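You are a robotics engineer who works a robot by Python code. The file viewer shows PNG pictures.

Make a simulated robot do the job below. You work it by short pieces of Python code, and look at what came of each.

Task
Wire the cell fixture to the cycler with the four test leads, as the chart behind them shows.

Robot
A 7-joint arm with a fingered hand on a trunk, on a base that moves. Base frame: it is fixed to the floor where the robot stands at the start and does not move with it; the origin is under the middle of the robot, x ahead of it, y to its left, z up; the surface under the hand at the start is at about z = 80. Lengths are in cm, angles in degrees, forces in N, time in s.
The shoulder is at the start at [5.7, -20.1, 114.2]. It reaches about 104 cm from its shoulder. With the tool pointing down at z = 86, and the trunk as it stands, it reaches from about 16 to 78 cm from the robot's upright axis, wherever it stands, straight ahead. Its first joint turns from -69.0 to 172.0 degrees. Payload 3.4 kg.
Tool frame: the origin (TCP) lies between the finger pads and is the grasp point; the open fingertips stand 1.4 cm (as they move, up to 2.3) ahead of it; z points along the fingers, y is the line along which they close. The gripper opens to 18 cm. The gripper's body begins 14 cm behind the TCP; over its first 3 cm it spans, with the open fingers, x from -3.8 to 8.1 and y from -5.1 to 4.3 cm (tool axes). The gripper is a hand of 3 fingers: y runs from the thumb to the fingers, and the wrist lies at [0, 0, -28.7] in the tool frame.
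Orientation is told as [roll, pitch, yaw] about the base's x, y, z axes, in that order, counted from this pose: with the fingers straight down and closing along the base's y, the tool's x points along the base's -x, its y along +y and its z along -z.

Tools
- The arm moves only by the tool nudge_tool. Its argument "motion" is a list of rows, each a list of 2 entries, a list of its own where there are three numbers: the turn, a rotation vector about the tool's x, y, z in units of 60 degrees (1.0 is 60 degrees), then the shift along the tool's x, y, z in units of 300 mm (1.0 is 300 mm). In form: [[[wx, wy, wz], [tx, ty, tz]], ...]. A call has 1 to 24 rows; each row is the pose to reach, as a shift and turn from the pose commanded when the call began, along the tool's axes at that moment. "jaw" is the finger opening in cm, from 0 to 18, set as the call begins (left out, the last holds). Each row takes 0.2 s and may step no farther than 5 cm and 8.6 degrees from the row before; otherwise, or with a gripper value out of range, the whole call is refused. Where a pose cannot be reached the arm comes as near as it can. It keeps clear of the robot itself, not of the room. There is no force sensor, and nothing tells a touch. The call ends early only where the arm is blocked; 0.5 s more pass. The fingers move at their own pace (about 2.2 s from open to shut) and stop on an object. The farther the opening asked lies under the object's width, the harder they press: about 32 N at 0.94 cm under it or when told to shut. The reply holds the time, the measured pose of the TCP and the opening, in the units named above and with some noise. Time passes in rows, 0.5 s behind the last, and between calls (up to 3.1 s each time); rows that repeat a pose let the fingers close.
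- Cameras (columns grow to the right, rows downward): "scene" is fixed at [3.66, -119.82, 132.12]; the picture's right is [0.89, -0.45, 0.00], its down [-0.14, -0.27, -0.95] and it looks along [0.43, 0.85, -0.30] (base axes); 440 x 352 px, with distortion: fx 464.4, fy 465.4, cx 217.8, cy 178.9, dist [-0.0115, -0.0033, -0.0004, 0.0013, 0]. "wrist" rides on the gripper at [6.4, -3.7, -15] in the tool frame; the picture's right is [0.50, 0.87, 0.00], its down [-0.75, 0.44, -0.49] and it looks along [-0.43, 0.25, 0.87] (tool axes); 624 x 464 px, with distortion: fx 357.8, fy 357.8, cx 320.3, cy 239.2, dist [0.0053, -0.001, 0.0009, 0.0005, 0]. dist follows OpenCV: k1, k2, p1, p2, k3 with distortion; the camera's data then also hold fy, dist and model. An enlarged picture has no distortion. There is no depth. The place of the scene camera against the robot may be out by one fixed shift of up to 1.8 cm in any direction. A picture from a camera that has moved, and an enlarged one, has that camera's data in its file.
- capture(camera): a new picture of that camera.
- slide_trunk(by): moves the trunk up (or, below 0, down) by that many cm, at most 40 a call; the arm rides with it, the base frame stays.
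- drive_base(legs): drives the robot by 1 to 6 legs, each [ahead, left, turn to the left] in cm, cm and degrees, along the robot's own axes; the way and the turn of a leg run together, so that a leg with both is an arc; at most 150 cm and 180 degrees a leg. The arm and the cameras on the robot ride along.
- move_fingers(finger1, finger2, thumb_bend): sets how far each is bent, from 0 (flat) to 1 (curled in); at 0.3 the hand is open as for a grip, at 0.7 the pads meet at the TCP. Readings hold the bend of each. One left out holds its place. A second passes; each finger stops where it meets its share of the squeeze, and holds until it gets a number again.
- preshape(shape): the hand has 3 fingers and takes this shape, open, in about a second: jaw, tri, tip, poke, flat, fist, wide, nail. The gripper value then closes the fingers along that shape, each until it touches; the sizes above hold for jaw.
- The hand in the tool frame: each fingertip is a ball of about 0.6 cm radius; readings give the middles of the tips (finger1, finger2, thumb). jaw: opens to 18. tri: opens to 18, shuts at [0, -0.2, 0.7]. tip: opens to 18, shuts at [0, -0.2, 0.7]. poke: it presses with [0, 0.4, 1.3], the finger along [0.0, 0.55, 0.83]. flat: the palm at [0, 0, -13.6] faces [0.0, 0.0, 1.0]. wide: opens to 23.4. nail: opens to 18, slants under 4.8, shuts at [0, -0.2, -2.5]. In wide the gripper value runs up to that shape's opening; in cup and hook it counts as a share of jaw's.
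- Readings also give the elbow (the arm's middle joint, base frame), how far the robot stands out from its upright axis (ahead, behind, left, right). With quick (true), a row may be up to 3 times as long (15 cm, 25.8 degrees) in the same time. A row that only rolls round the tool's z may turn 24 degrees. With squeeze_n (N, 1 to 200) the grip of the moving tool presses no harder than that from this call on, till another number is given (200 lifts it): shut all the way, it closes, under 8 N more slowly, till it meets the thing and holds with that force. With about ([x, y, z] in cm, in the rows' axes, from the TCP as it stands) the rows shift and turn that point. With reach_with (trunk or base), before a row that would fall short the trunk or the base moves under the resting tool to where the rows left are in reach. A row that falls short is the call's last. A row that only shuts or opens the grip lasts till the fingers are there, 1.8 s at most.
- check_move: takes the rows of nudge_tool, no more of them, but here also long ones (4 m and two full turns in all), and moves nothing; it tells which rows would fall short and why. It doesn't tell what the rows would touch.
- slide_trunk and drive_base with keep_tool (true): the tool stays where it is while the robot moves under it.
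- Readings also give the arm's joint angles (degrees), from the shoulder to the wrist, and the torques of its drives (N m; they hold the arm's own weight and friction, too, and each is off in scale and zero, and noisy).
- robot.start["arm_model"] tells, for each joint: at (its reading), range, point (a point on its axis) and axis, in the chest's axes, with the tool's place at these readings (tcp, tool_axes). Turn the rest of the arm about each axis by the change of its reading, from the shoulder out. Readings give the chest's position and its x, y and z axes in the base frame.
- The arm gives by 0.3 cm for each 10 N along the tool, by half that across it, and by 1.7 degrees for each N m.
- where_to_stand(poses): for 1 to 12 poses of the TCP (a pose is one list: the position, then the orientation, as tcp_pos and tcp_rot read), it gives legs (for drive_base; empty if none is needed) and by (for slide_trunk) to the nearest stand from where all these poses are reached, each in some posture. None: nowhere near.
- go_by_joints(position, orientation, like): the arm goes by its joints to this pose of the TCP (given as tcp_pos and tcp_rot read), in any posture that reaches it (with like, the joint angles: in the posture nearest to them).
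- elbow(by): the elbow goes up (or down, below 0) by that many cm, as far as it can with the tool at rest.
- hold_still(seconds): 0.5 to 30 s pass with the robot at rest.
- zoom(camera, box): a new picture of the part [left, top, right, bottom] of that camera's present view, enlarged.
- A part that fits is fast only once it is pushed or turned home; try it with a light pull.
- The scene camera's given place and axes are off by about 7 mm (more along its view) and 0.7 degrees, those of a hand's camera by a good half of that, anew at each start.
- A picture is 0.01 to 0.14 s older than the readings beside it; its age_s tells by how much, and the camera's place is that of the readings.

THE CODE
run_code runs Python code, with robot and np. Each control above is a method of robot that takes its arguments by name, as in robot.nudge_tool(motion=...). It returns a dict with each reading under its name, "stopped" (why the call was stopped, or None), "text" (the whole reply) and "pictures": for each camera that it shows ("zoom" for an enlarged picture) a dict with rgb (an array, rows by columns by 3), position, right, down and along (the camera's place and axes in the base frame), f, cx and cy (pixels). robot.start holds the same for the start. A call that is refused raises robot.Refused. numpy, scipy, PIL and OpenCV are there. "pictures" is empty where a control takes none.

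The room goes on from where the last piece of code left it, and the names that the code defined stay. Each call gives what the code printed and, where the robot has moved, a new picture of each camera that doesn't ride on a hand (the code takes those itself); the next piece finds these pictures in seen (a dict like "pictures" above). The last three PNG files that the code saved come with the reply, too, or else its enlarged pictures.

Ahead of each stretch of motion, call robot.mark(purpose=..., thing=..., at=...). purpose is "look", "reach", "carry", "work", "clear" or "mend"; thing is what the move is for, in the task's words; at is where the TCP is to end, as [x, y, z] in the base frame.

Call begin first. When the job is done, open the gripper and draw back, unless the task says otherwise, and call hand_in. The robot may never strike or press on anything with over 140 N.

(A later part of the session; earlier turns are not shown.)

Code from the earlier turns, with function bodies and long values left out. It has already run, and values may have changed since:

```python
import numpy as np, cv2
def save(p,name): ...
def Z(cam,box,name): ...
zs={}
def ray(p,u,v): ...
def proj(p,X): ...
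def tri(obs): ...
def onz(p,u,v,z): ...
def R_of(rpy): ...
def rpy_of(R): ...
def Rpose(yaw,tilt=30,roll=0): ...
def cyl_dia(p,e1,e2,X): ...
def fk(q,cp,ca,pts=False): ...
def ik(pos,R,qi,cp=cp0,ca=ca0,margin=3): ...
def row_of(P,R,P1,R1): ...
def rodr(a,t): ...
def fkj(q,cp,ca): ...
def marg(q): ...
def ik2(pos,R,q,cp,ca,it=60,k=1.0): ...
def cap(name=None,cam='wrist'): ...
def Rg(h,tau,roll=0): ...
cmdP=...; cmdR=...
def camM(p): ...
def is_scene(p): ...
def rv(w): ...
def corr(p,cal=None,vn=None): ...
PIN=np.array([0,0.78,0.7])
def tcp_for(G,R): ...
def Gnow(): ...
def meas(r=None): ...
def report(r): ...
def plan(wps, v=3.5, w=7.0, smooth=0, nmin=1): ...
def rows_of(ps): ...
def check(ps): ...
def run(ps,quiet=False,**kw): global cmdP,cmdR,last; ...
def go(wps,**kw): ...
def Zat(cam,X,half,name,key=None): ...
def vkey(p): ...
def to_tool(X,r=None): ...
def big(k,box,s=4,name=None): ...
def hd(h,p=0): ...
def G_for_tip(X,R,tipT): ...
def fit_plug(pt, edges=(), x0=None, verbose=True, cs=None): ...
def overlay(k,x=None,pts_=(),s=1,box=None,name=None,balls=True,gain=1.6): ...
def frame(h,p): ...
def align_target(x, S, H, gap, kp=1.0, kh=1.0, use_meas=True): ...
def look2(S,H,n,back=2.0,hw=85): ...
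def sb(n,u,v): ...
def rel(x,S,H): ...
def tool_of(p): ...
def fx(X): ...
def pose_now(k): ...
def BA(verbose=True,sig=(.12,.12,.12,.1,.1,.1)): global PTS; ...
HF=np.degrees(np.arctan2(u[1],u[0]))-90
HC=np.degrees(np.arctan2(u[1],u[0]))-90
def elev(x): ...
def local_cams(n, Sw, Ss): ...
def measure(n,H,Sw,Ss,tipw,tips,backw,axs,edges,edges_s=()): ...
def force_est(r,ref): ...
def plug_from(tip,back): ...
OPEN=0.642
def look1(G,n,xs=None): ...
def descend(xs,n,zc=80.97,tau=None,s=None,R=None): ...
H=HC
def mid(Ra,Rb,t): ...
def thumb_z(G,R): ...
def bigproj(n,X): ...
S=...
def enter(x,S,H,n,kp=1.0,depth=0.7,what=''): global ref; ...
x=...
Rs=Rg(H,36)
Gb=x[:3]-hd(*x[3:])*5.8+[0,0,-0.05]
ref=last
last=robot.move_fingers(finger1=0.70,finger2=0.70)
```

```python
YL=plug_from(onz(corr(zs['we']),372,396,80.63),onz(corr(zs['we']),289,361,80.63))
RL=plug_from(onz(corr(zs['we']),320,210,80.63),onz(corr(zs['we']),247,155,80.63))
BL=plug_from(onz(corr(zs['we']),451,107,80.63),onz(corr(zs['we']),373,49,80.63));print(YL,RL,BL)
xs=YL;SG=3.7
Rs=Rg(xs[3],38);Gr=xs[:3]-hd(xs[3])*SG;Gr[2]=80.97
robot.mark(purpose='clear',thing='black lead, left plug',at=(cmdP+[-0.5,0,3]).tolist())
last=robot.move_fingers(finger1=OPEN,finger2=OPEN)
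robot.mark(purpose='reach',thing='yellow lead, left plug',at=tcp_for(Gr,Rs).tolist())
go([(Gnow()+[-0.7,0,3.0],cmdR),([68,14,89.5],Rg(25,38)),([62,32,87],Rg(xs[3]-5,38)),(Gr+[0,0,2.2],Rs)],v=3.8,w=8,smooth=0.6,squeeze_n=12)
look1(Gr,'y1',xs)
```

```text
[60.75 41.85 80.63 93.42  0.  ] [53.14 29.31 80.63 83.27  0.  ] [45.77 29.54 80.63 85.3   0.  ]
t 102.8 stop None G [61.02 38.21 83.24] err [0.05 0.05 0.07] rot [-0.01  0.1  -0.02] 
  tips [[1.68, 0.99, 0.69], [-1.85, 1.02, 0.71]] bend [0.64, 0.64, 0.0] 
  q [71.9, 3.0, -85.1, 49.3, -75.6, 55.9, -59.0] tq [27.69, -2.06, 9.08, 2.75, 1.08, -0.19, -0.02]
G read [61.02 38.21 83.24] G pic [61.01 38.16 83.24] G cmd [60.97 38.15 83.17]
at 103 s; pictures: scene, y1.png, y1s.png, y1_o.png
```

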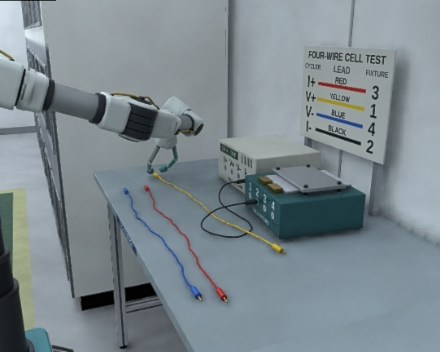

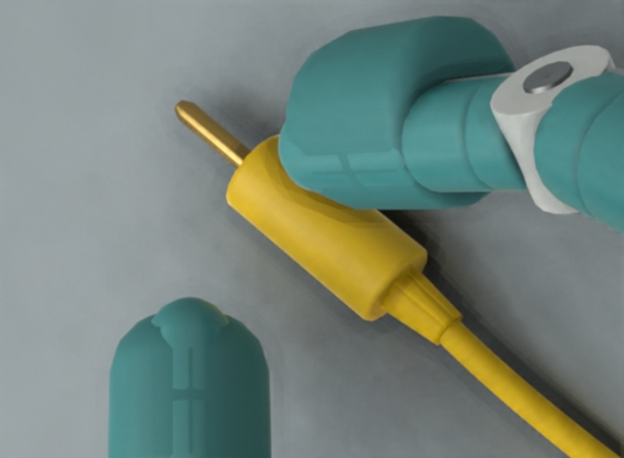

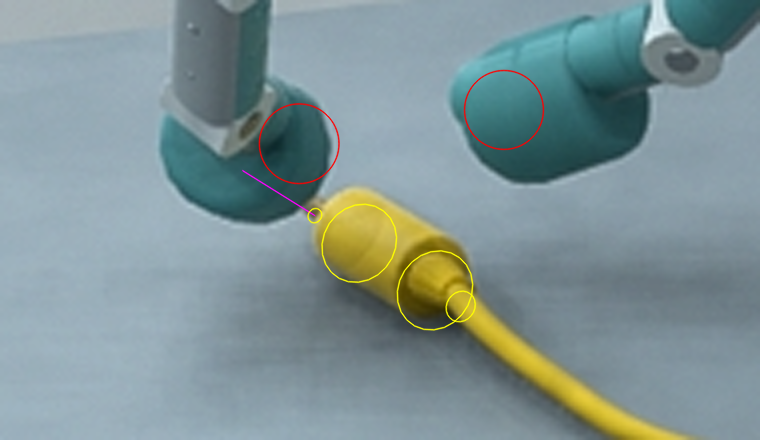

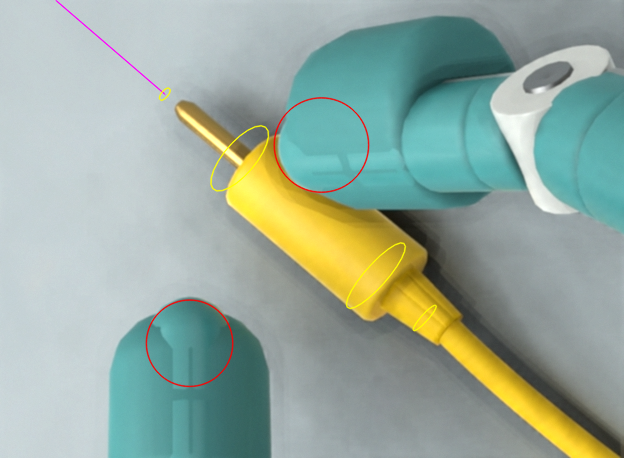

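```python
xs=plug_from(onz(corr(zs['y1']),179,105,80.65),onz(corr(zs['y1']),451,332,80.65));print(xs)
Gr=descend(xs,'y1',80.93)
look1(Gr,'y2',xs)
```

```text
[60.8  41.49 80.63 94.22  0.  ]
plug mid [61.07 37.8  80.63] to [61.03 37.8  80.93]
t 103.9 stop None G [61.06 37.78 81.  ] err [ 0.02 -0.02  0.07] rot [ 0.11 -0.19 -0.02] 
  tips [[1.68, 0.99, 0.69], [-1.85, 1.02, 0.71]] bend [0.64, 0.64, 0.0] 
  q [69.9, 2.4, -85.0, 46.8, -75.3, 55.4, -62.9] tq [27.57, -2.38, 8.8, 2.8, 1.09, -0.18, -0.07]
G read [61.06 37.78 81.  ] G pic [61.09 37.95 80.82] G cmd [61.03 37.8  80.93]
at 104 s; pictures: scene, y2.png, y2s.png, y2_o.png
```

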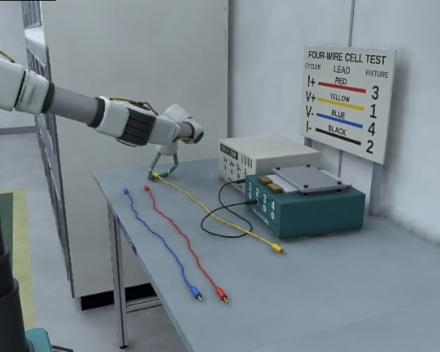

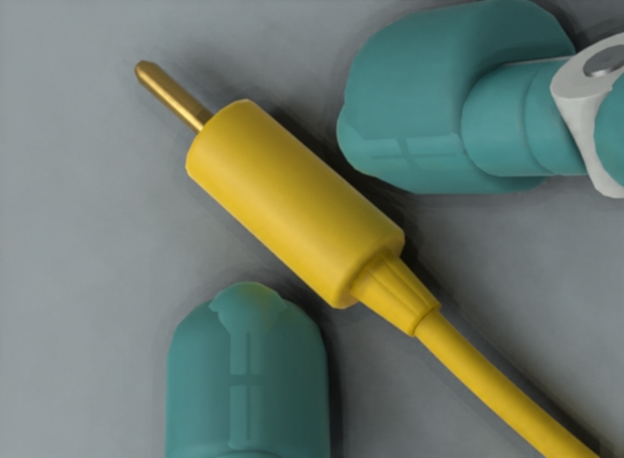

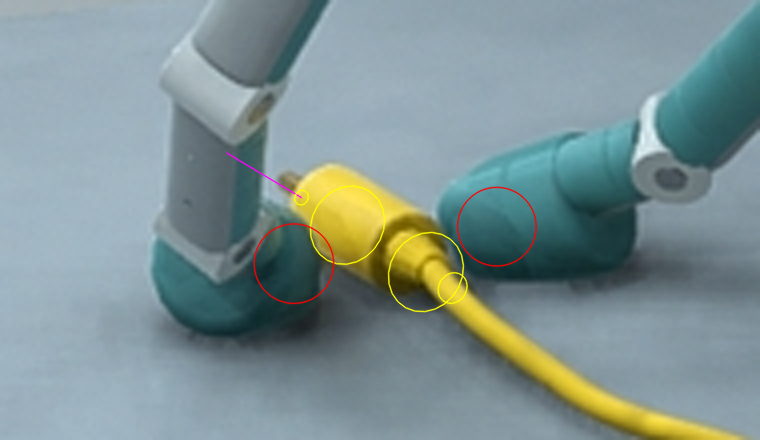

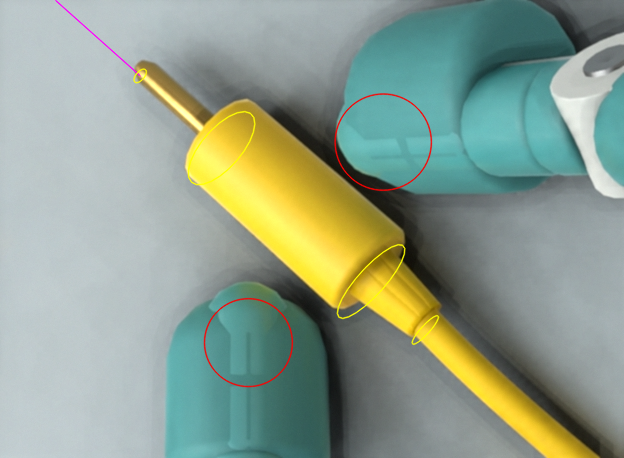

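```python
def pinch():
    global last
    last=robot.move_fingers(finger1=0.70,finger2=0.70);report(last)
    t=np.array(last['fingertips'][:2]);hw=(t[0,0]-t[1,0])/2
    assert 0.97<hw<1.22 and t[:,2].max()<1.08,('odd grip',t)
def standoff(S,H,tau,gap=1.5,s=3.75):
    R=Rg(H,tau);return S-hd(H)*(gap+s)+[0,0,0.2],R
pinch()
S=PTS['V+'];H=HC;Gt,Rt_=standoff(S,H,37)
robot.mark(purpose='carry',thing='yellow lead, left plug, to cycler V+',at=tcp_for(Gt,Rt_).tolist())
R0_=cmdR.copy()
go([(Gnow()+[0,-0.3,1.2],cmdR),([63,35,85],mid(R0_,Rt_,0.12)),([68,28,87],mid(R0_,Rt_,0.5)),([70,18,87],mid(R0_,Rt_,0.92)),(Gt-hd(H)*2+[0,0,0.3],Rt_),(Gt,Rt_)],v=2.2,w=6.5,smooth=0.7)
look2(S,H,'y3',3.0,100)
```

```text
t 105.0 stop None G [61.07 37.8  81.03] err [ 0.03 -0.    0.1 ] rot [ 0.12 -0.29 -0.02] 
  tips [[0.97, 0.51, 0.91], [-1.13, 0.41, 0.9]] bend [0.68, 0.67, 0.0] 
  q [69.9, 2.4, -85.0, 46.9, -75.3, 55.3, -62.9] tq [27.74, -2.26, 9.15, 3.18, 1.07, -0.18, -0.01]
t 109.5 stop None G [75.13 15.76 86.05] err [ 0.16 -0.    0.08] rot [-0.21 -0.08 -0.11] 
  tips [[0.97, 0.74, 0.95], [-1.1, 0.57, 0.94]] bend [0.67, 0.67, 0.0] 
  q [87.0, 11.4, -98.1, 68.7, -127.7, 65.8, 73.8] tq [27.91, 0.47, 9.71, 0.46, 0.15, -0.01, 0.1]
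box (129, 123, 319, 233) S wrist [194.3  126.24] S scene big [571.46 201.2 ]
at 109 s; pictures: scene, y3s.png, y3.png
```

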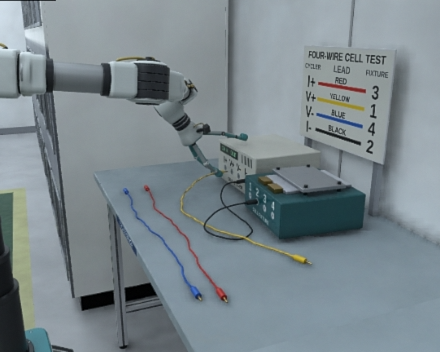

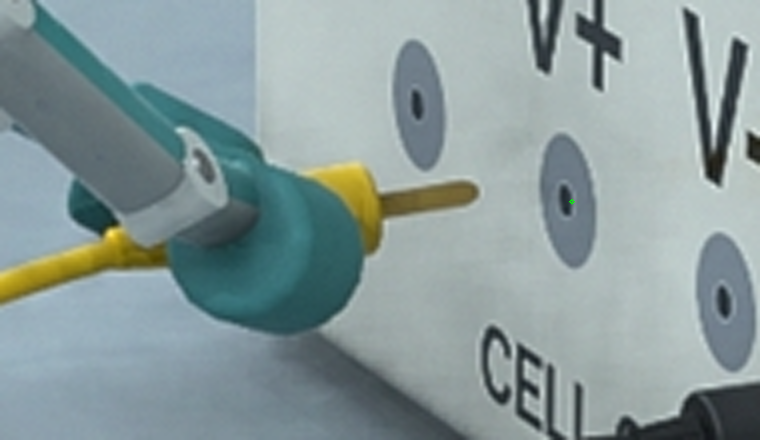

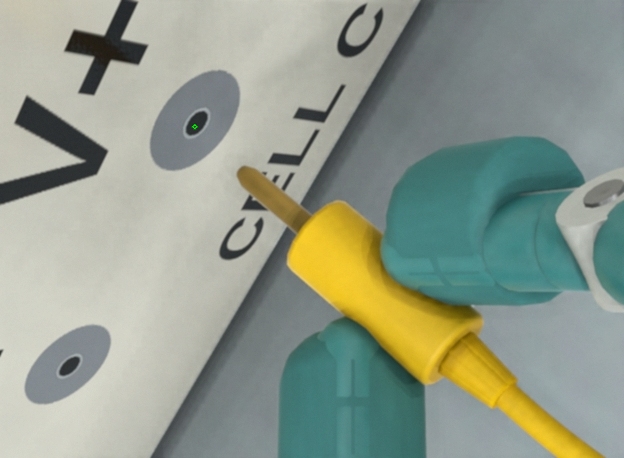

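```python
S,x=measure('y3',H,(197,122.5),(566,200.5),(240,170),(479,191),(505,395),[(381,205),(110,250)],[(290,268),(422,383),(348,203),(480,312)],[(355,162),(368,254)])
```

```text
tip [78.68 15.36 86.14] heading -4.6 pitch 2.2 rms 0.024
gap 1.39 left 0.01 up 0.32  dyaw 0.2 pitch 2.2
  ball along 3.40 left -0.85 up -0.14
  ball along 3.25 left 1.21 up -0.04
at 109 s; pictures: none, as the robot has not moved
```

```python
enter(x,S,H,'y4',0.6,what='yellow lead, left plug, into cycler V+')
```

```text
t 111.1 stop None G [76.97 15.56 85.8 ] err [-0.09 -0.04  0.06] rot [ 0.2  -0.11  0.13] 
  tips [[0.97, 0.74, 0.95], [-1.1, 0.57, 0.94]] bend [0.67, 0.67, 0.0] 
  q [86.1, 10.2, -96.8, 62.9, -125.5, 63.8, 69.1] tq [28.23, -0.18, 9.89, 0.37, 0.29, -0.09, -0.09]
F [-0.3   0.36  0.31]
box (130, 125, 320, 235) S wrist [202.21 135.55] S scene big [541.28 204.05]
at 111 s; pictures: scene, y4s.png, y4.png
```

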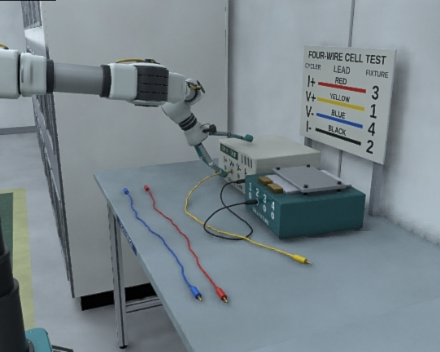

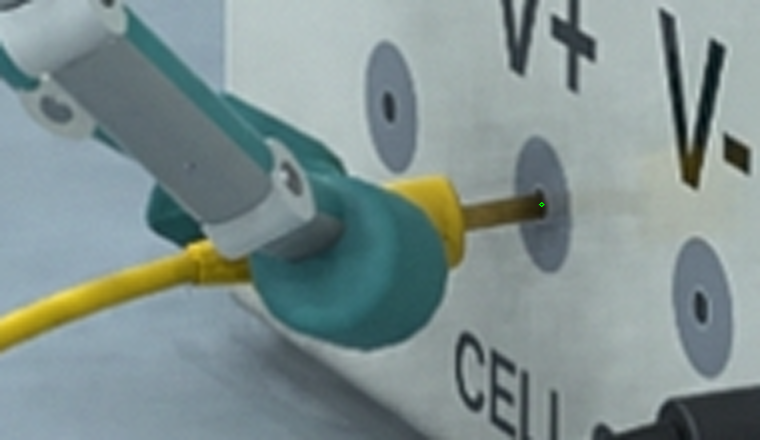

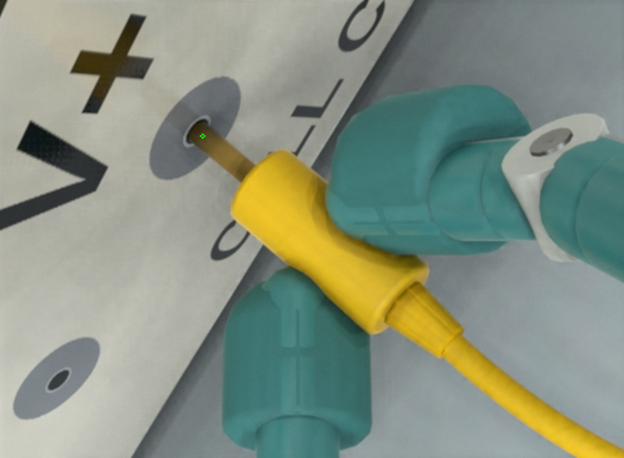

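```python
def push1(S,H,n,d=1.4):
    go([(Gnow()+hd(H)*0.7+[0,0,0.13],cmdR),(Gnow()+hd(H)*d+[0,0,0.17],cmdR)],v=0.33,squeeze_n=20);print('F',force_est(last,ref))
    look2(S,H,n,2.5,100)
push1(S,H,'y5')
```

```text
t 112.7 stop None G [78.22 15.71 86.02] err [-0.22  0.22  0.11] rot [0.32 0.18 0.13] 
  tips [[1.1, 1.09, 0.91], [-1.07, 1.01, 0.82]] bend [0.66, 0.66, 0.0] 
  q [85.8, 9.1, -96.0, 59.0, -124.4, 62.7, 66.0] tq [30.58, 1.78, 9.84, -2.49, -1.34, -1.05, 0.02]
F [ 8.74  0.4  -1.4 ]
box (130, 125, 320, 235) S wrist [197.46 132.31] S scene big [541.28 204.05]
at 113 s; pictures: scene, y5s.png, y5.png
```

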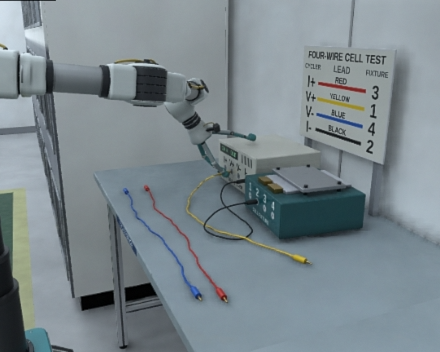

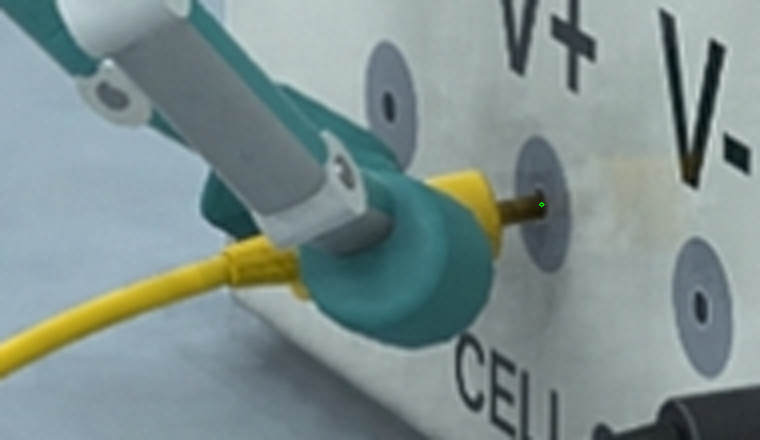

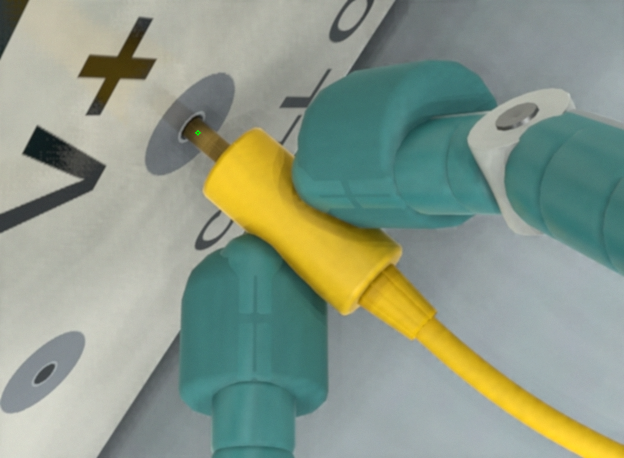

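```python
go([(Gnow()+hd(H)*0.15+[0,0,0.28],cmdR)],v=0.15);print('F',force_est(last,ref))
look2(S,H,'y6',2.5,100)
```

```text
t 114.0 stop None G [78.49 15.51 86.34] err [-0.1   0.03  0.15] rot [0.42 0.17 0.13] 
  tips [[1.1, 1.09, 0.91], [-1.07, 1.01, 0.82]] bend [0.66, 0.67, 0.0] 
  q [85.9, 9.0, -95.9, 58.6, -124.2, 62.6, 65.6] tq [30.43, 1.65, 9.69, -1.58, -0.93, -0.83, -0.02]
F [ 6.27  0.34 -0.48]
box (130, 125, 320, 235) S wrist [200.23 132.94] S scene big [541.28 204.05]
at 114 s; pictures: scene, y6s.png, y6.png
```

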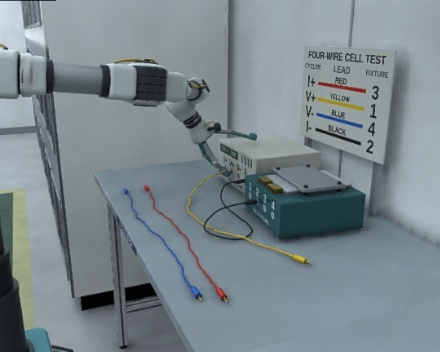

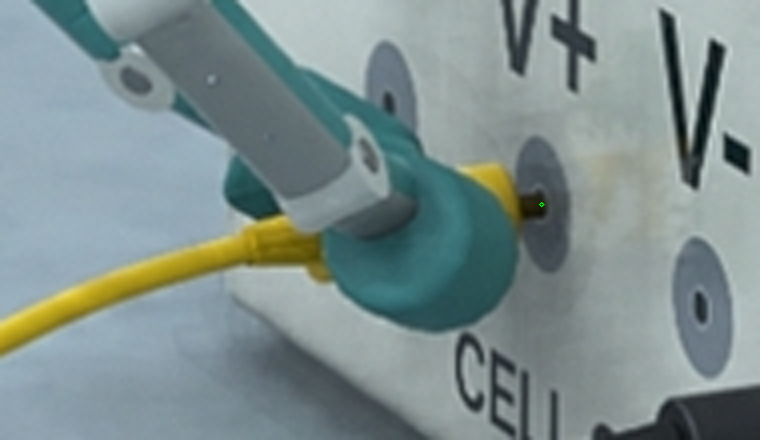

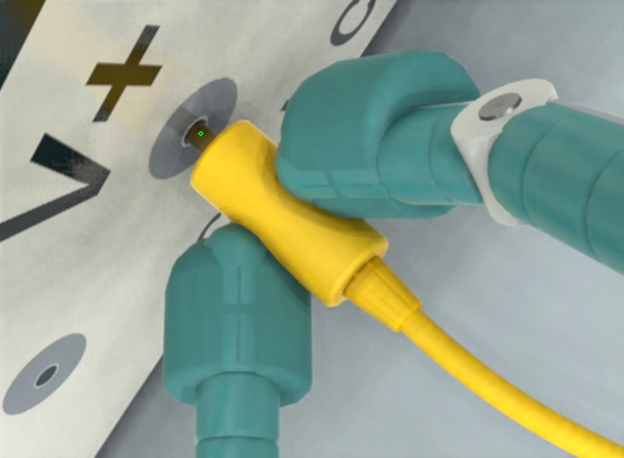

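```python
def to_shoulder(S,H,gap,n,lat=0.0):
    global last,ref
    last=robot.move_fingers(finger1=OPEN,finger2=OPEN)
    tau=np.degrees(np.arccos(-cmdR[2,2]))
    Gb=S-hd(H)*(gap+4.08)+[0,0,-0.2]+np.cross([0,0,1],hd(H))*lat
    go([(Gb,Rg(H,tau))],v=0.9,w=4);ref=last
    look2(S,H,n,3.0,100);pose_now(n)
print(S,PTS['V+'])
Sm=(S+PTS['V+'])/2
to_shoulder(Sm,H,0.5,'y7')
```

```text
[80.06 15.23 85.82] [80.2  15.32 85.77]
t 116.5 stop None G [75.62 15.61 85.56] err [ 0.05 -0.06 -0.04] rot [-0.21 -0.08 -0.11] 
  tips [[1.71, 0.98, 0.68], [-1.65, 1.04, 0.7]] bend [0.64, 0.64, 0.0] 
  q [86.2, 10.9, -97.1, 65.9, -126.3, 65.2, 71.2] tq [28.19, 1.24, 9.98, 0.94, 0.28, 0.11, 0.03]
box (129, 123, 319, 233) S wrist [188.18 121.26] S scene big [568.87 200.95]
G read [75.62 15.61 85.56] G pic [75.61 15.64 85.61] G cmd [75.57 15.67 85.6 ]
at 116 s; pictures: scene, y7s.png, y7.png
```

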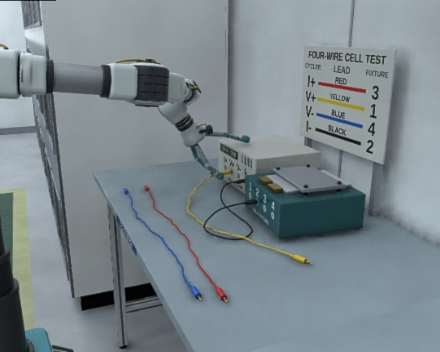

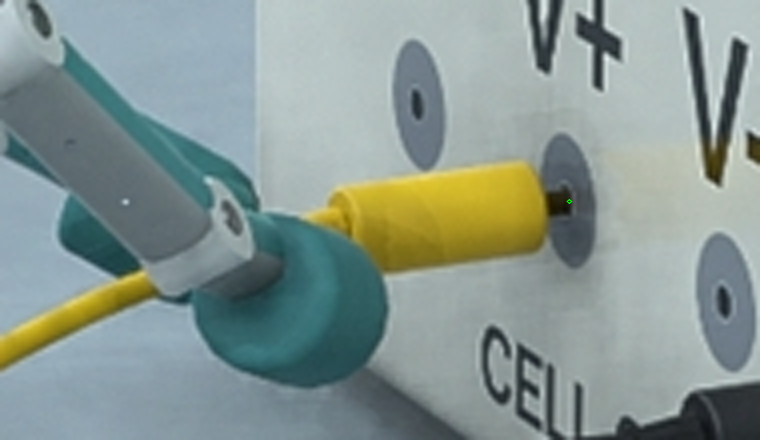

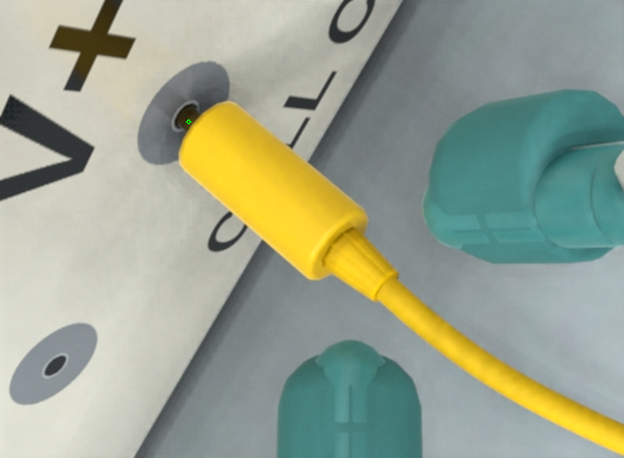

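```python
def press(S,H,n,d=1.75):
    global last
    last=robot.move_fingers(finger1=0.70,finger2=0.70);report(last)
    go([(Gnow()+hd(H)*d+[0,0,0.05],cmdR)],v=0.35);print('F',force_est(last,ref))
    look2(S,H,n,3.0,100)
press(Sm,H,'y8')
```

```text
t 117.7 stop None G [75.56 15.77 85.48] err [-0.01  0.11 -0.12] rot [-0.3   0.03 -0.01] 
  tips [[0.72, 0.31, 0.88], [-0.79, 0.22, 0.76]] bend [0.69, 0.7, 0.0] 
  q [86.2, 10.9, -97.1, 66.1, -126.3, 65.3, 71.2] tq [29.54, 1.02, 10.09, -0.25, -0.36, -0.26, -0.01]
t 119.5 stop None G [76.73 15.68 85.49] err [-0.58  0.16 -0.16] rot [-0.05  0.61  0.09] 
  tips [[0.79, 0.18, 0.72], [-0.6, 0.19, 0.79]] bend [0.69, 0.7, 0.0] 
  q [85.8, 9.8, -96.4, 62.0, -124.9, 64.2, 67.9] tq [33.92, 4.7, 10.55, -3.86, -2.84, -1.55, 0.09]
F [15.29 -0.03 -0.67]
box (129, 123, 319, 233) S wrist [182.35 116.83] S scene big [568.87 200.95]
at 120 s; pictures: scene, y8s.png, y8.png
```

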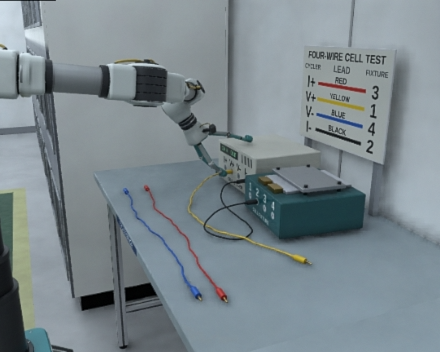

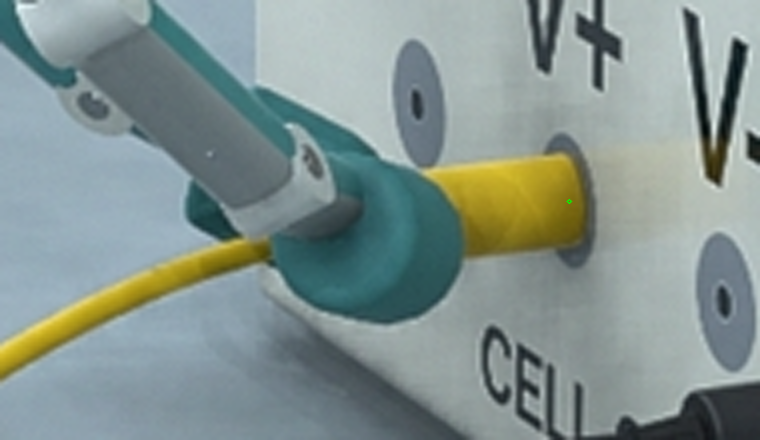

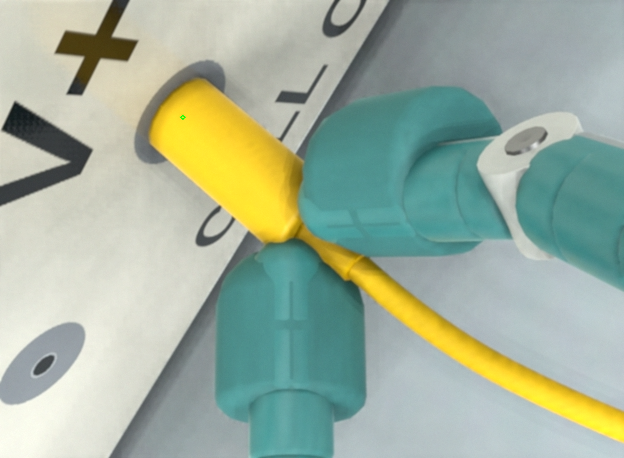

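```python
def pull(S,H,n,d=1.6):
    go([(Gnow()-hd(H)*d,cmdR)],v=0.5);print('F',force_est(last,ref))
    look2(S,H,n,3.0,100)
pull(Sm,H,'y9')
zs['ov2']=Z('scene',[240,205,330,277],'ov2.png')
```

```text
t 121.1 stop None G [75.69 15.74 85.74] err [-0.02  0.08  0.09] rot [-0.09  0.11 -0.21] 
  tips [[0.53, 0.69, 0.79], [-0.48, 0.56, 0.65]] bend [0.69, 0.7, 0.0] 
  q [87.5, 10.8, -98.5, 66.1, -125.0, 64.8, 71.6] tq [27.57, 0.47, 9.31, 0.01, 0.22, -0.05, 0.07]
F [ 1.83  0.44 -2.3 ]
box (129, 123, 319, 233) S wrist [186.55 122.19] S scene big [568.87 200.95]
at 121 s; pictures: scene, y9s.png, y9.png, ov2.png
```

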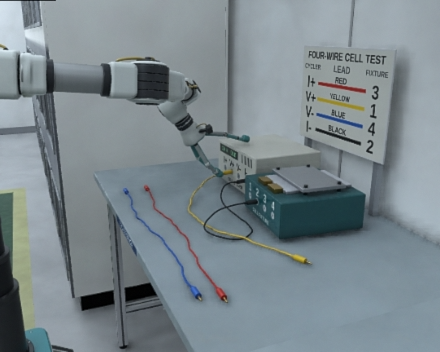

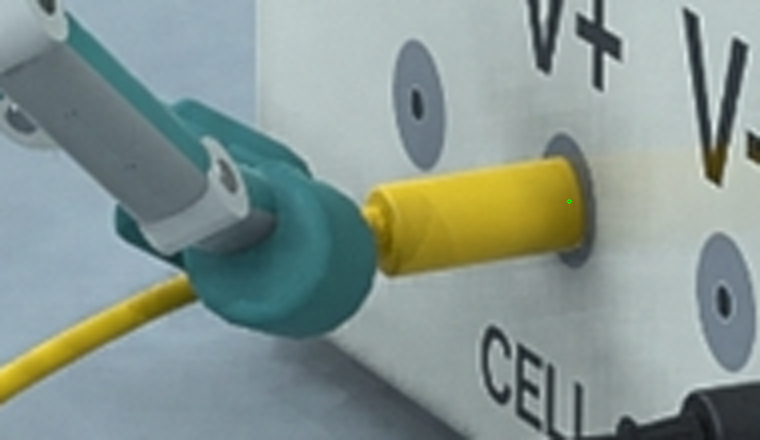

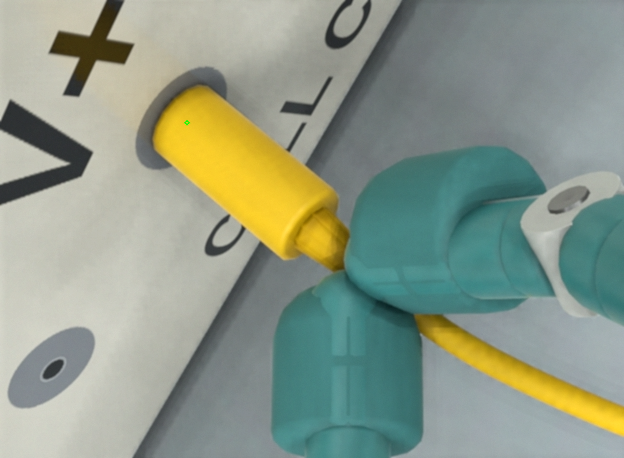

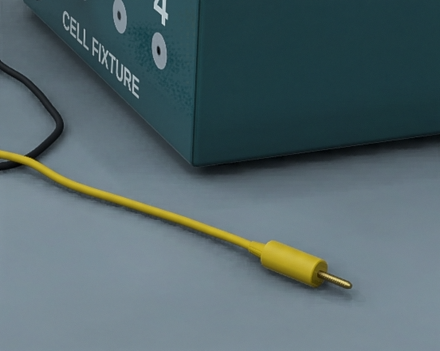

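```python
YR=plug_from(onz(corr(zs['ov2']),351,286,80.68),onz(corr(zs['ov2']),250,247,80.68));print(YR)
def hand_pts(G,R,b=1.72):
    P=tcp_for(G,R);out={}
    for nm,sg in (('f1',1),('f2',-1)):
        r=b/0.866;u=np.array([0.866*sg,0.5,0])
        ball=u*r+[0,0,.7];j3=u*(r+3.15)+[0,0,-2.45];j2=u*(r*0.6+5.9)+[0,0,-7.7];j1=u*3+[0,0,-13.6]
        out[nm]=[P+R@(a+(c-a)*t) for a,c in ((ball,j3),(j3,j2),(j2,j1)) for t in np.linspace(0,1,5)]
    out['thumb']=[P+R@np.array(a) for a in ([0,-13.74,-1.5],[0,-13.3,-4],[0,-12.5,-5.8],[0,-9,-10],[0,-3,-13.6])]
    out['cam']=[P+R@np.array([6.4+i,-3.7+j,-16+k]) for i in (-1.5,1.5) for j in (-1.5,1.5) for k in (-1.5,1.5)]
    out['palm']=[P+R@np.array([4.3*np.cos(t),4.3*np.sin(t),-14.5]) for t in np.linspace(0,6.28,9)]
    return out
def box_d(X,S0,H,lo,hi):
    d=hd(H);l=np.cross([0,0,1],d);q=np.array([(X-S0)@d,(X-S0)@l,X[2]])
    e=np.maximum(np.array(lo)-q,q-np.array(hi));return np.linalg.norm(np.maximum(e,0)) if e.max()>0 else e.max()
def clear(G,R,b=1.72):
    o={}
    for k,ps in hand_pts(G,R,b).items():
        o[k]=round(min(min(box_d(X,PTS['f2'],HF,(0,-15.6,80),(26,10,90.4)),box_d(X,PTS['f2'],HF,(1.4,-8.4,90),(7,3.2,91.8)),box_d(X,PTS['f2'],HF,(7,-12.9,90),(22,7,93.3)),box_d(X,PTS['I-'],HC,(0,-6.6,80),(26,24,94.6))) for X in ps)-(0.8 if k[0] in 'ft' else 0),1)
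    return o
Gr=YR[:3]-hd(YR[3])*3.7;Gr[2]=80.95;print(Gr)
for tau in (28,32,36): print(tau,clear(Gr,Rg(YR[3],tau)),clear(PTS['f1']-hd(HF)*3.3,Rg(HF,tau)))
```

```text
[ 68.67 -43.77  80.63 -71.48   0.  ]
[ 67.5  -40.27  80.95]
28 {'f1': np.float64(8.0), 'f2': np.float64(1.8), 'thumb': np.float64(8.9), 'cam': np.float64(12.7), 'palm': np.float64(3.8)} {'f1': np.float64(2.7), 'f2': np.float64(2.7), 'thumb': np.float64(0.3), 'cam': np.float64(12.0), 'palm': np.float64(12.3)}
32 {'f1': np.float64(7.6), 'f2': np.float64(1.5), 'thumb': np.float64(8.1), 'cam': np.float64(12.2), 'palm': np.float64(3.2)} {'f1': np.float64(2.7), 'f2': np.float64(2.7), 'thumb': np.float64(1.1), 'cam': np.float64(12.5), 'palm': np.float64(12.9)}
36 {'f1': np.float64(7.4), 'f2': np.float64(1.1), 'thumb': np.float64(7.4), 'cam': np.float64(11.7), 'palm': np.float64(3.0)} {'f1': np.float64(2.7), 'f2': np.float64(2.7), 'thumb': np.float64(1.8), 'cam': np.float64(13.0), 'palm': np.float64(13.3)}
at 121 s; pictures: none, as the robot has not moved
```

```python
def path_clear(ps,b=1.72):
    m={}
    for P,R in ps:
        for k,v in clear(P+R@PIN,R,b).items(): m[k]=min(m.get(k,99),float(v))
    return m
xs=YR;Rs=Rg(xs[3],33)
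wps=[(Gnow()+[-1.2,0,3.2],cmdR),([67,8,92],Rg(-12,36)),([61,-15,92],Rg(-40,35)),([63,-36,88.5],Rg(-68,33)),(Gr+[0,0,2.2],Rs)]
ps=plan(wps,v=4.2,w=8,smooth=0.7);print(len(ps),path_clear(ps),check(ps))
assert min(path_clear(ps).values())>0.6
robot.mark(purpose='clear',thing='yellow lead, left plug',at=(cmdP+[-1.2,0,3.2]).tolist())
last=robot.move_fingers(finger1=OPEN,finger2=OPEN)
robot.mark(purpose='reach',thing='yellow lead, right plug',at=tcp_for(Gr,Rs).tolist())
run(ps,squeeze_n=12)
look1(Gr,'y10',xs)
```

```text
18 {'f1': 4.7, 'f2': 0.5, 'thumb': 2.0, 'cam': 12.6, 'palm': 4.9} every row is in reach
Traceback (most recent call last):
  File "code92", line 10, in <module>
    assert min(path_clear(ps).values())>0.6
           ^^^^^^^^^^^^^^^^^^^^^^^^^^^^^^^^
AssertionError
at 121 s; pictures: scene
```

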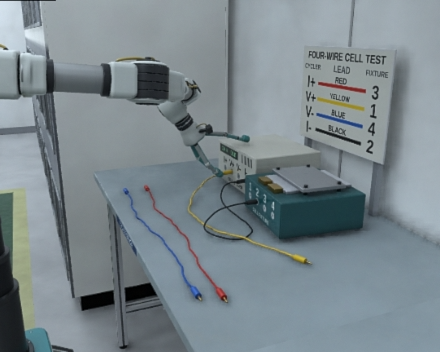

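```python
wps=[(Gnow()+[-1.2,0,3.2],cmdR),([67,8,92],Rg(-12,36)),([60,-15,92],Rg(-40,35)),([63,-40,88],Rg(-66,33)),(Gr+[0,0,2.2],Rs)]
ps=plan(wps,v=4.2,w=8,smooth=0.6);print(len(ps),path_clear(ps),check(ps))
assert min(path_clear(ps).values())>0.9
robot.mark(purpose='clear',thing='yellow lead, left plug',at=(cmdP+[-1.2,0,3.2]).tolist())
last=robot.move_fingers(finger1=OPEN,finger2=OPEN)
robot.mark(purpose='reach',thing='yellow lead, right plug',at=tcp_for(Gr,Rs).tolist())
run(ps,squeeze_n=12)
look1(Gr,'y10',xs)
```

```text
18 {'f1': 4.7, 'f2': 1.4, 'thumb': 2.2, 'cam': 12.7, 'palm': 4.9} every row is in reach
t 126.5 stop None G [ 67.58 -40.25  83.17] err [0.08 0.02 0.02] rot [ 0.13 -0.06  0.18] 
  tips [[1.73, 0.96, 0.81], [-1.71, 0.96, 0.71]] bend [0.64, 0.64, 0.0] 
  q [86.8, 49.3, -101.0, 63.1, -120.7, 74.8, 94.2] tq [24.09, 1.72, 10.08, -0.44, 0.28, 0.24, 0.02]
G read [ 67.58 -40.25  83.17] G pic [ 67.56 -40.06  83.16] G cmd [ 67.5  -40.27  83.15]
at 126 s; pictures: scene, y10.png, y10s.png, y10_o.png
```

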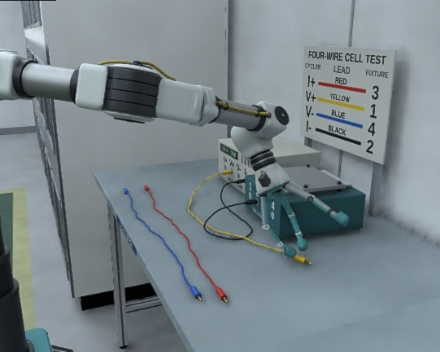

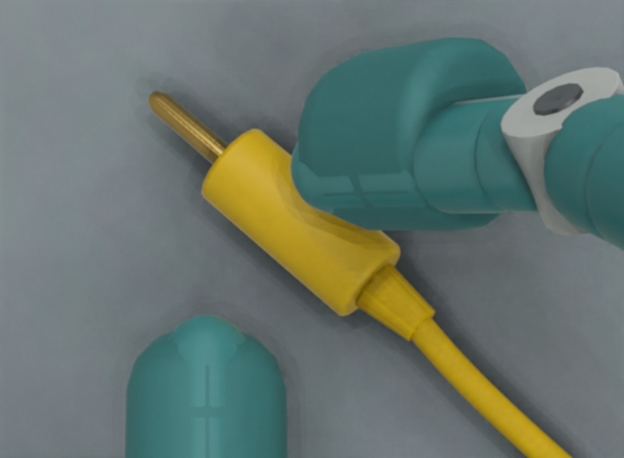

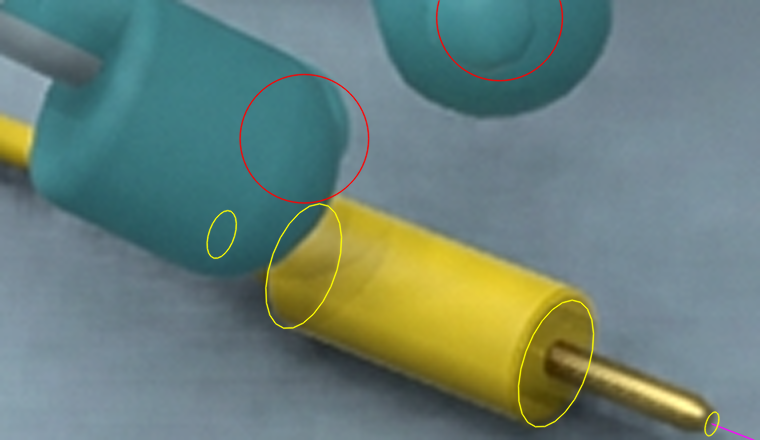

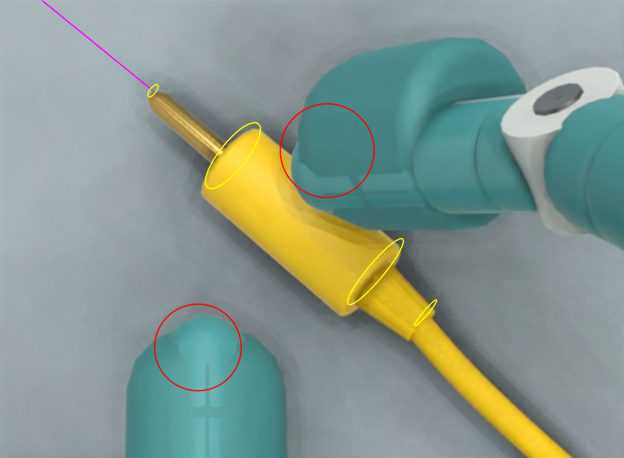

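```python
xs=plug_from(onz(corr(zs['y10']),153,96,80.65),onz(corr(zs['y10']),423,328,80.65));print(xs)
Gr=descend(xs,'y10',80.93)
look1(Gr,'y11',xs)
```

```text
[ 68.71 -43.69  80.63 -72.91   0.  ]
plug mid [ 67.62 -40.15  80.63] to [ 67.56 -40.36  80.93]
t 127.6 stop None G [ 67.6  -40.34  80.98] err [0.04 0.02 0.05] rot [0.16 0.15 0.21] 
  tips [[1.73, 0.96, 0.81], [-1.71, 0.96, 0.71]] bend [0.64, 0.64, 0.0] 
  q [84.5, 47.6, -100.8, 59.9, -120.7, 73.4, 95.1] tq [24.35, 2.89, 9.02, 0.32, 0.15, -0.03, -0.02]
G read [ 67.6  -40.34  80.98] G pic [ 67.65 -40.26  80.92] G cmd [ 67.56 -40.36  80.93]
at 128 s; pictures: scene, y11.png, y11s.png, y11_o.png
```

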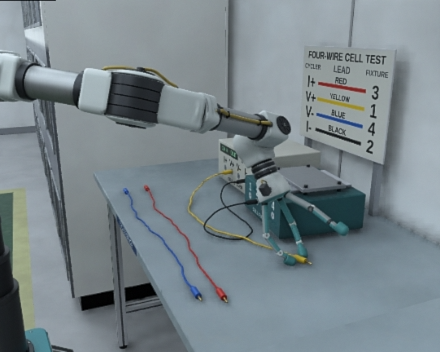

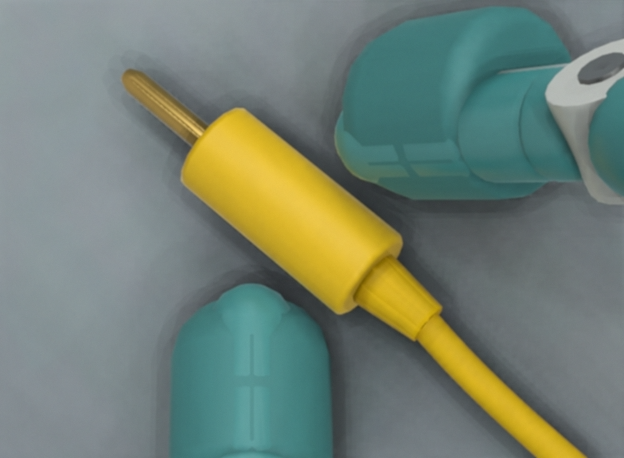

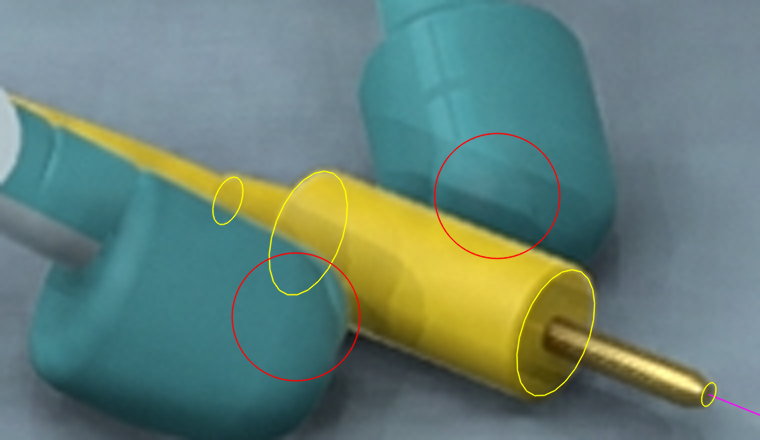

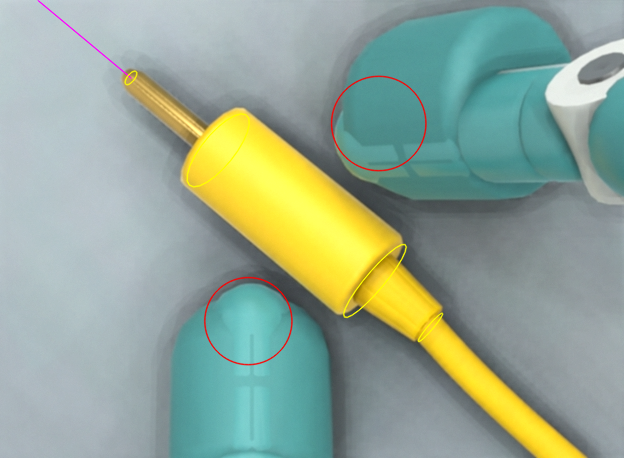

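```python
S=PTS['f1'];H=HF;Gt,Rt_=standoff(S,H,31.5);R0_=cmdR.copy()
wps=[(Gnow()+[-0.2,0,1.2],cmdR),([63,-38,85],mid(R0_,Rt_,0.1)),([58,-27,89],mid(R0_,Rt_,0.5)),([60,-14,90.5],mid(R0_,Rt_,0.9)),([64,-7,89],Rt_),(Gt-hd(H)*1.3+[0,0,0.6],Rt_),(Gt,Rt_)]
ps=plan(wps,v=2.4,w=6.5,smooth=0.7);print(len(ps),path_clear(ps,1.1),check(ps))
assert min(path_clear(ps,1.1).values())>0.8
pinch()
robot.mark(purpose='carry',thing='yellow lead, right plug, to fixture socket 1',at=tcp_for(Gt,Rt_).tolist())
run(ps)
look2(S,H,'y12',3.0,100)
```

```text
21 {'f1': 4.3, 'f2': 1.2, 'thumb': 1.4, 'cam': 12.5, 'palm': 3.9} every row is in reach
t 128.9 stop None G [ 67.57 -40.35  80.98] err [0.02 0.01 0.05] rot [0.23 0.28 0.21] 
  tips [[1.03, 0.57, 0.96], [-1.12, 0.65, 0.9]] bend [0.67, 0.67, 0.0] 
  q [84.5, 47.7, -100.8, 59.9, -120.7, 73.4, 95.1] tq [24.93, 2.76, 8.7, -0.56, 0.22, 0.21, 0.0]
t 133.6 stop None G [67.86 -7.39 85.68] err [-0.18  0.19 -0.15] rot [0.02 0.1  0.14] 
  tips [[1.03, 0.57, 0.96], [-1.07, 0.65, 1.02]] bend [0.67, 0.67, 0.0] 
  q [90.0, 43.0, -101.6, 92.5, -122.5, 63.7, 70.3] tq [24.02, 0.82, 11.12, 0.26, 0.28, -0.14, -0.02]
box (128, 122, 318, 232) S wrist [181.89 122.77] S scene big [605.89 201.3 ]
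at 134 s; pictures: scene, y12s.png, y12.png
```

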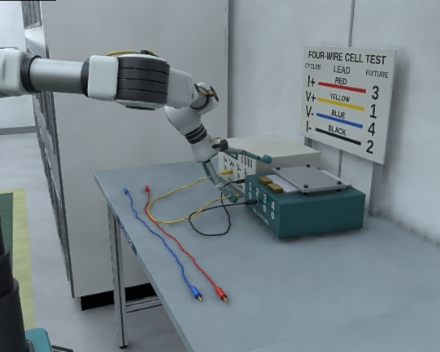

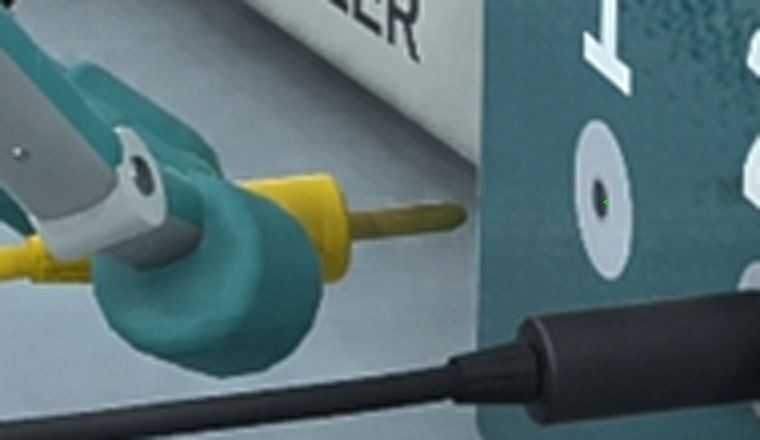

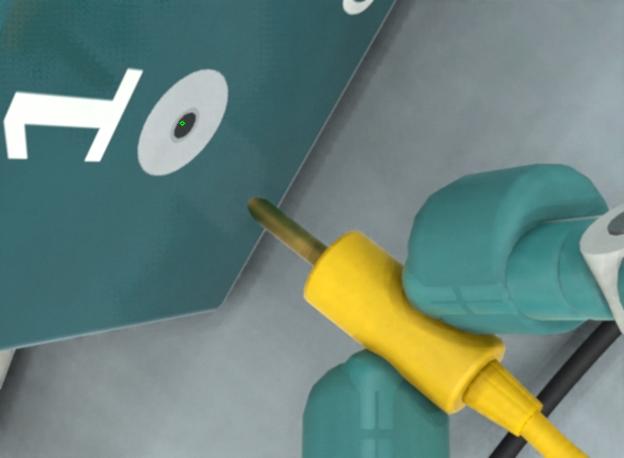

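```python
S,x=measure('y12',H,(184.5,125),(600,199),(251,204),(467,214),(531,419),[(349,227),(35,258)],[(306,300),(447,412),(360,232),(502,340)],[(322,173),(335,282)])
```

```text
tip [71.56 -7.84 85.52] heading -8.0 pitch -1.1 rms 0.023
gap 1.66 left 0.38 up -0.16  dyaw 2.2 pitch -1.1
  ball along 3.44 left -1.11 up -0.02
  ball along 3.40 left 0.99 up -0.11
at 134 s; pictures: none, as the robot has not moved
```

```python
enter(x,S,H,'y13',0.0,what='yellow lead, right plug, into fixture socket 1')
```

```text
t 135.3 stop None G [70.22 -8.24 86.  ] err [-0.09 -0.02  0.01] rot [ 0.08 -0.12 -0.09] 
  tips [[1.07, 0.72, 0.93], [-0.99, 0.85, 0.89]] bend [0.67, 0.67, 0.0] 
  q [89.6, 41.2, -100.7, 87.6, -121.7, 63.6, 69.5] tq [25.38, 1.04, 11.64, -0.28, -0.13, -0.25, -0.07]
F [ 1.23 -0.5   1.13]
box (130, 124, 320, 234) S wrist [196.91 143.45] S scene big [572.3  202.28]
at 135 s; pictures: scene, y13s.png, y13.png
```

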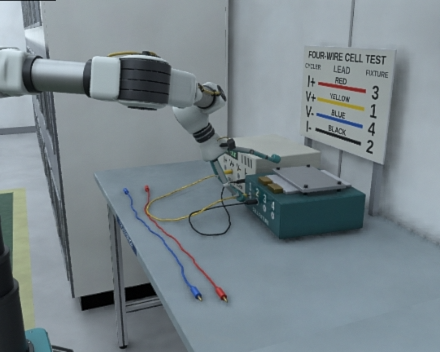

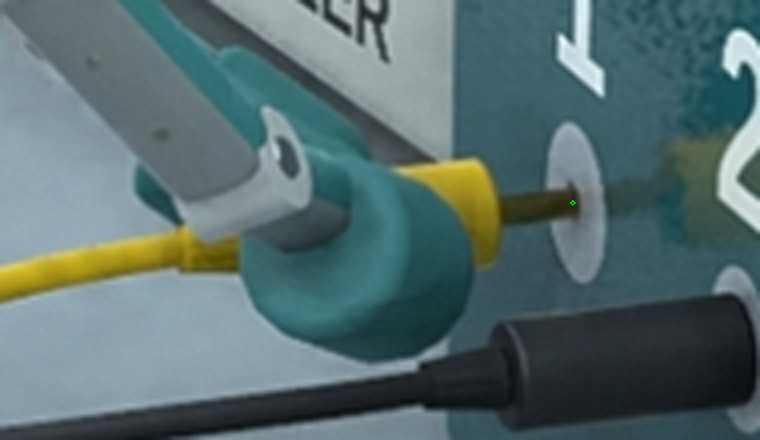

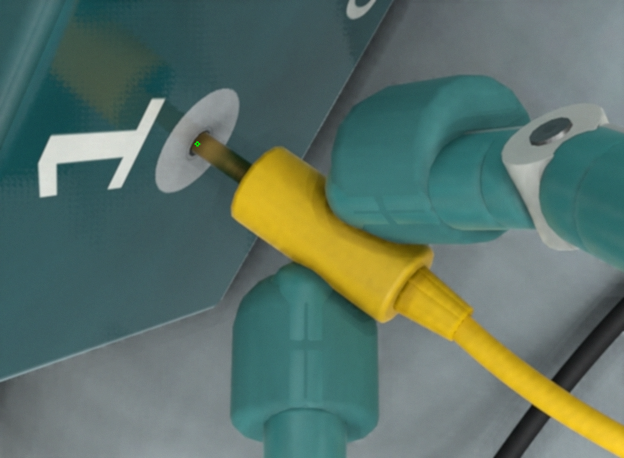

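```python
def push1(S,H,n,d=1.45,up=0.3):
    go([(Gnow()+hd(H)*0.7+[0,0,up*0.7],cmdR),(Gnow()+hd(H)*d+[0,0,up],cmdR)],v=0.33,squeeze_n=20);print('F',force_est(last,ref))
    look2(S,H,n,2.5,100)
push1(S,H,'y14',1.45,0.25)
```

```text
t 136.7 stop None G [71.42 -8.35 86.24] err [-0.32  0.13  0.  ] rot [ 0.12  0.08 -0.09] 
  tips [[1.02, 1.0, 0.94], [-1.12, 1.15, 1.01]] bend [0.66, 0.66, 0.0] 
  q [89.4, 40.4, -100.2, 84.8, -120.4, 62.9, 67.1] tq [27.43, 2.2, 12.19, -2.4, -1.39, -0.76, -0.09]
F [ 6.86 -1.94  0.72]
box (130, 124, 320, 234) S wrist [193.49 141.16] S scene big [572.3  202.28]
at 137 s; pictures: scene, y14s.png, y14.png
```

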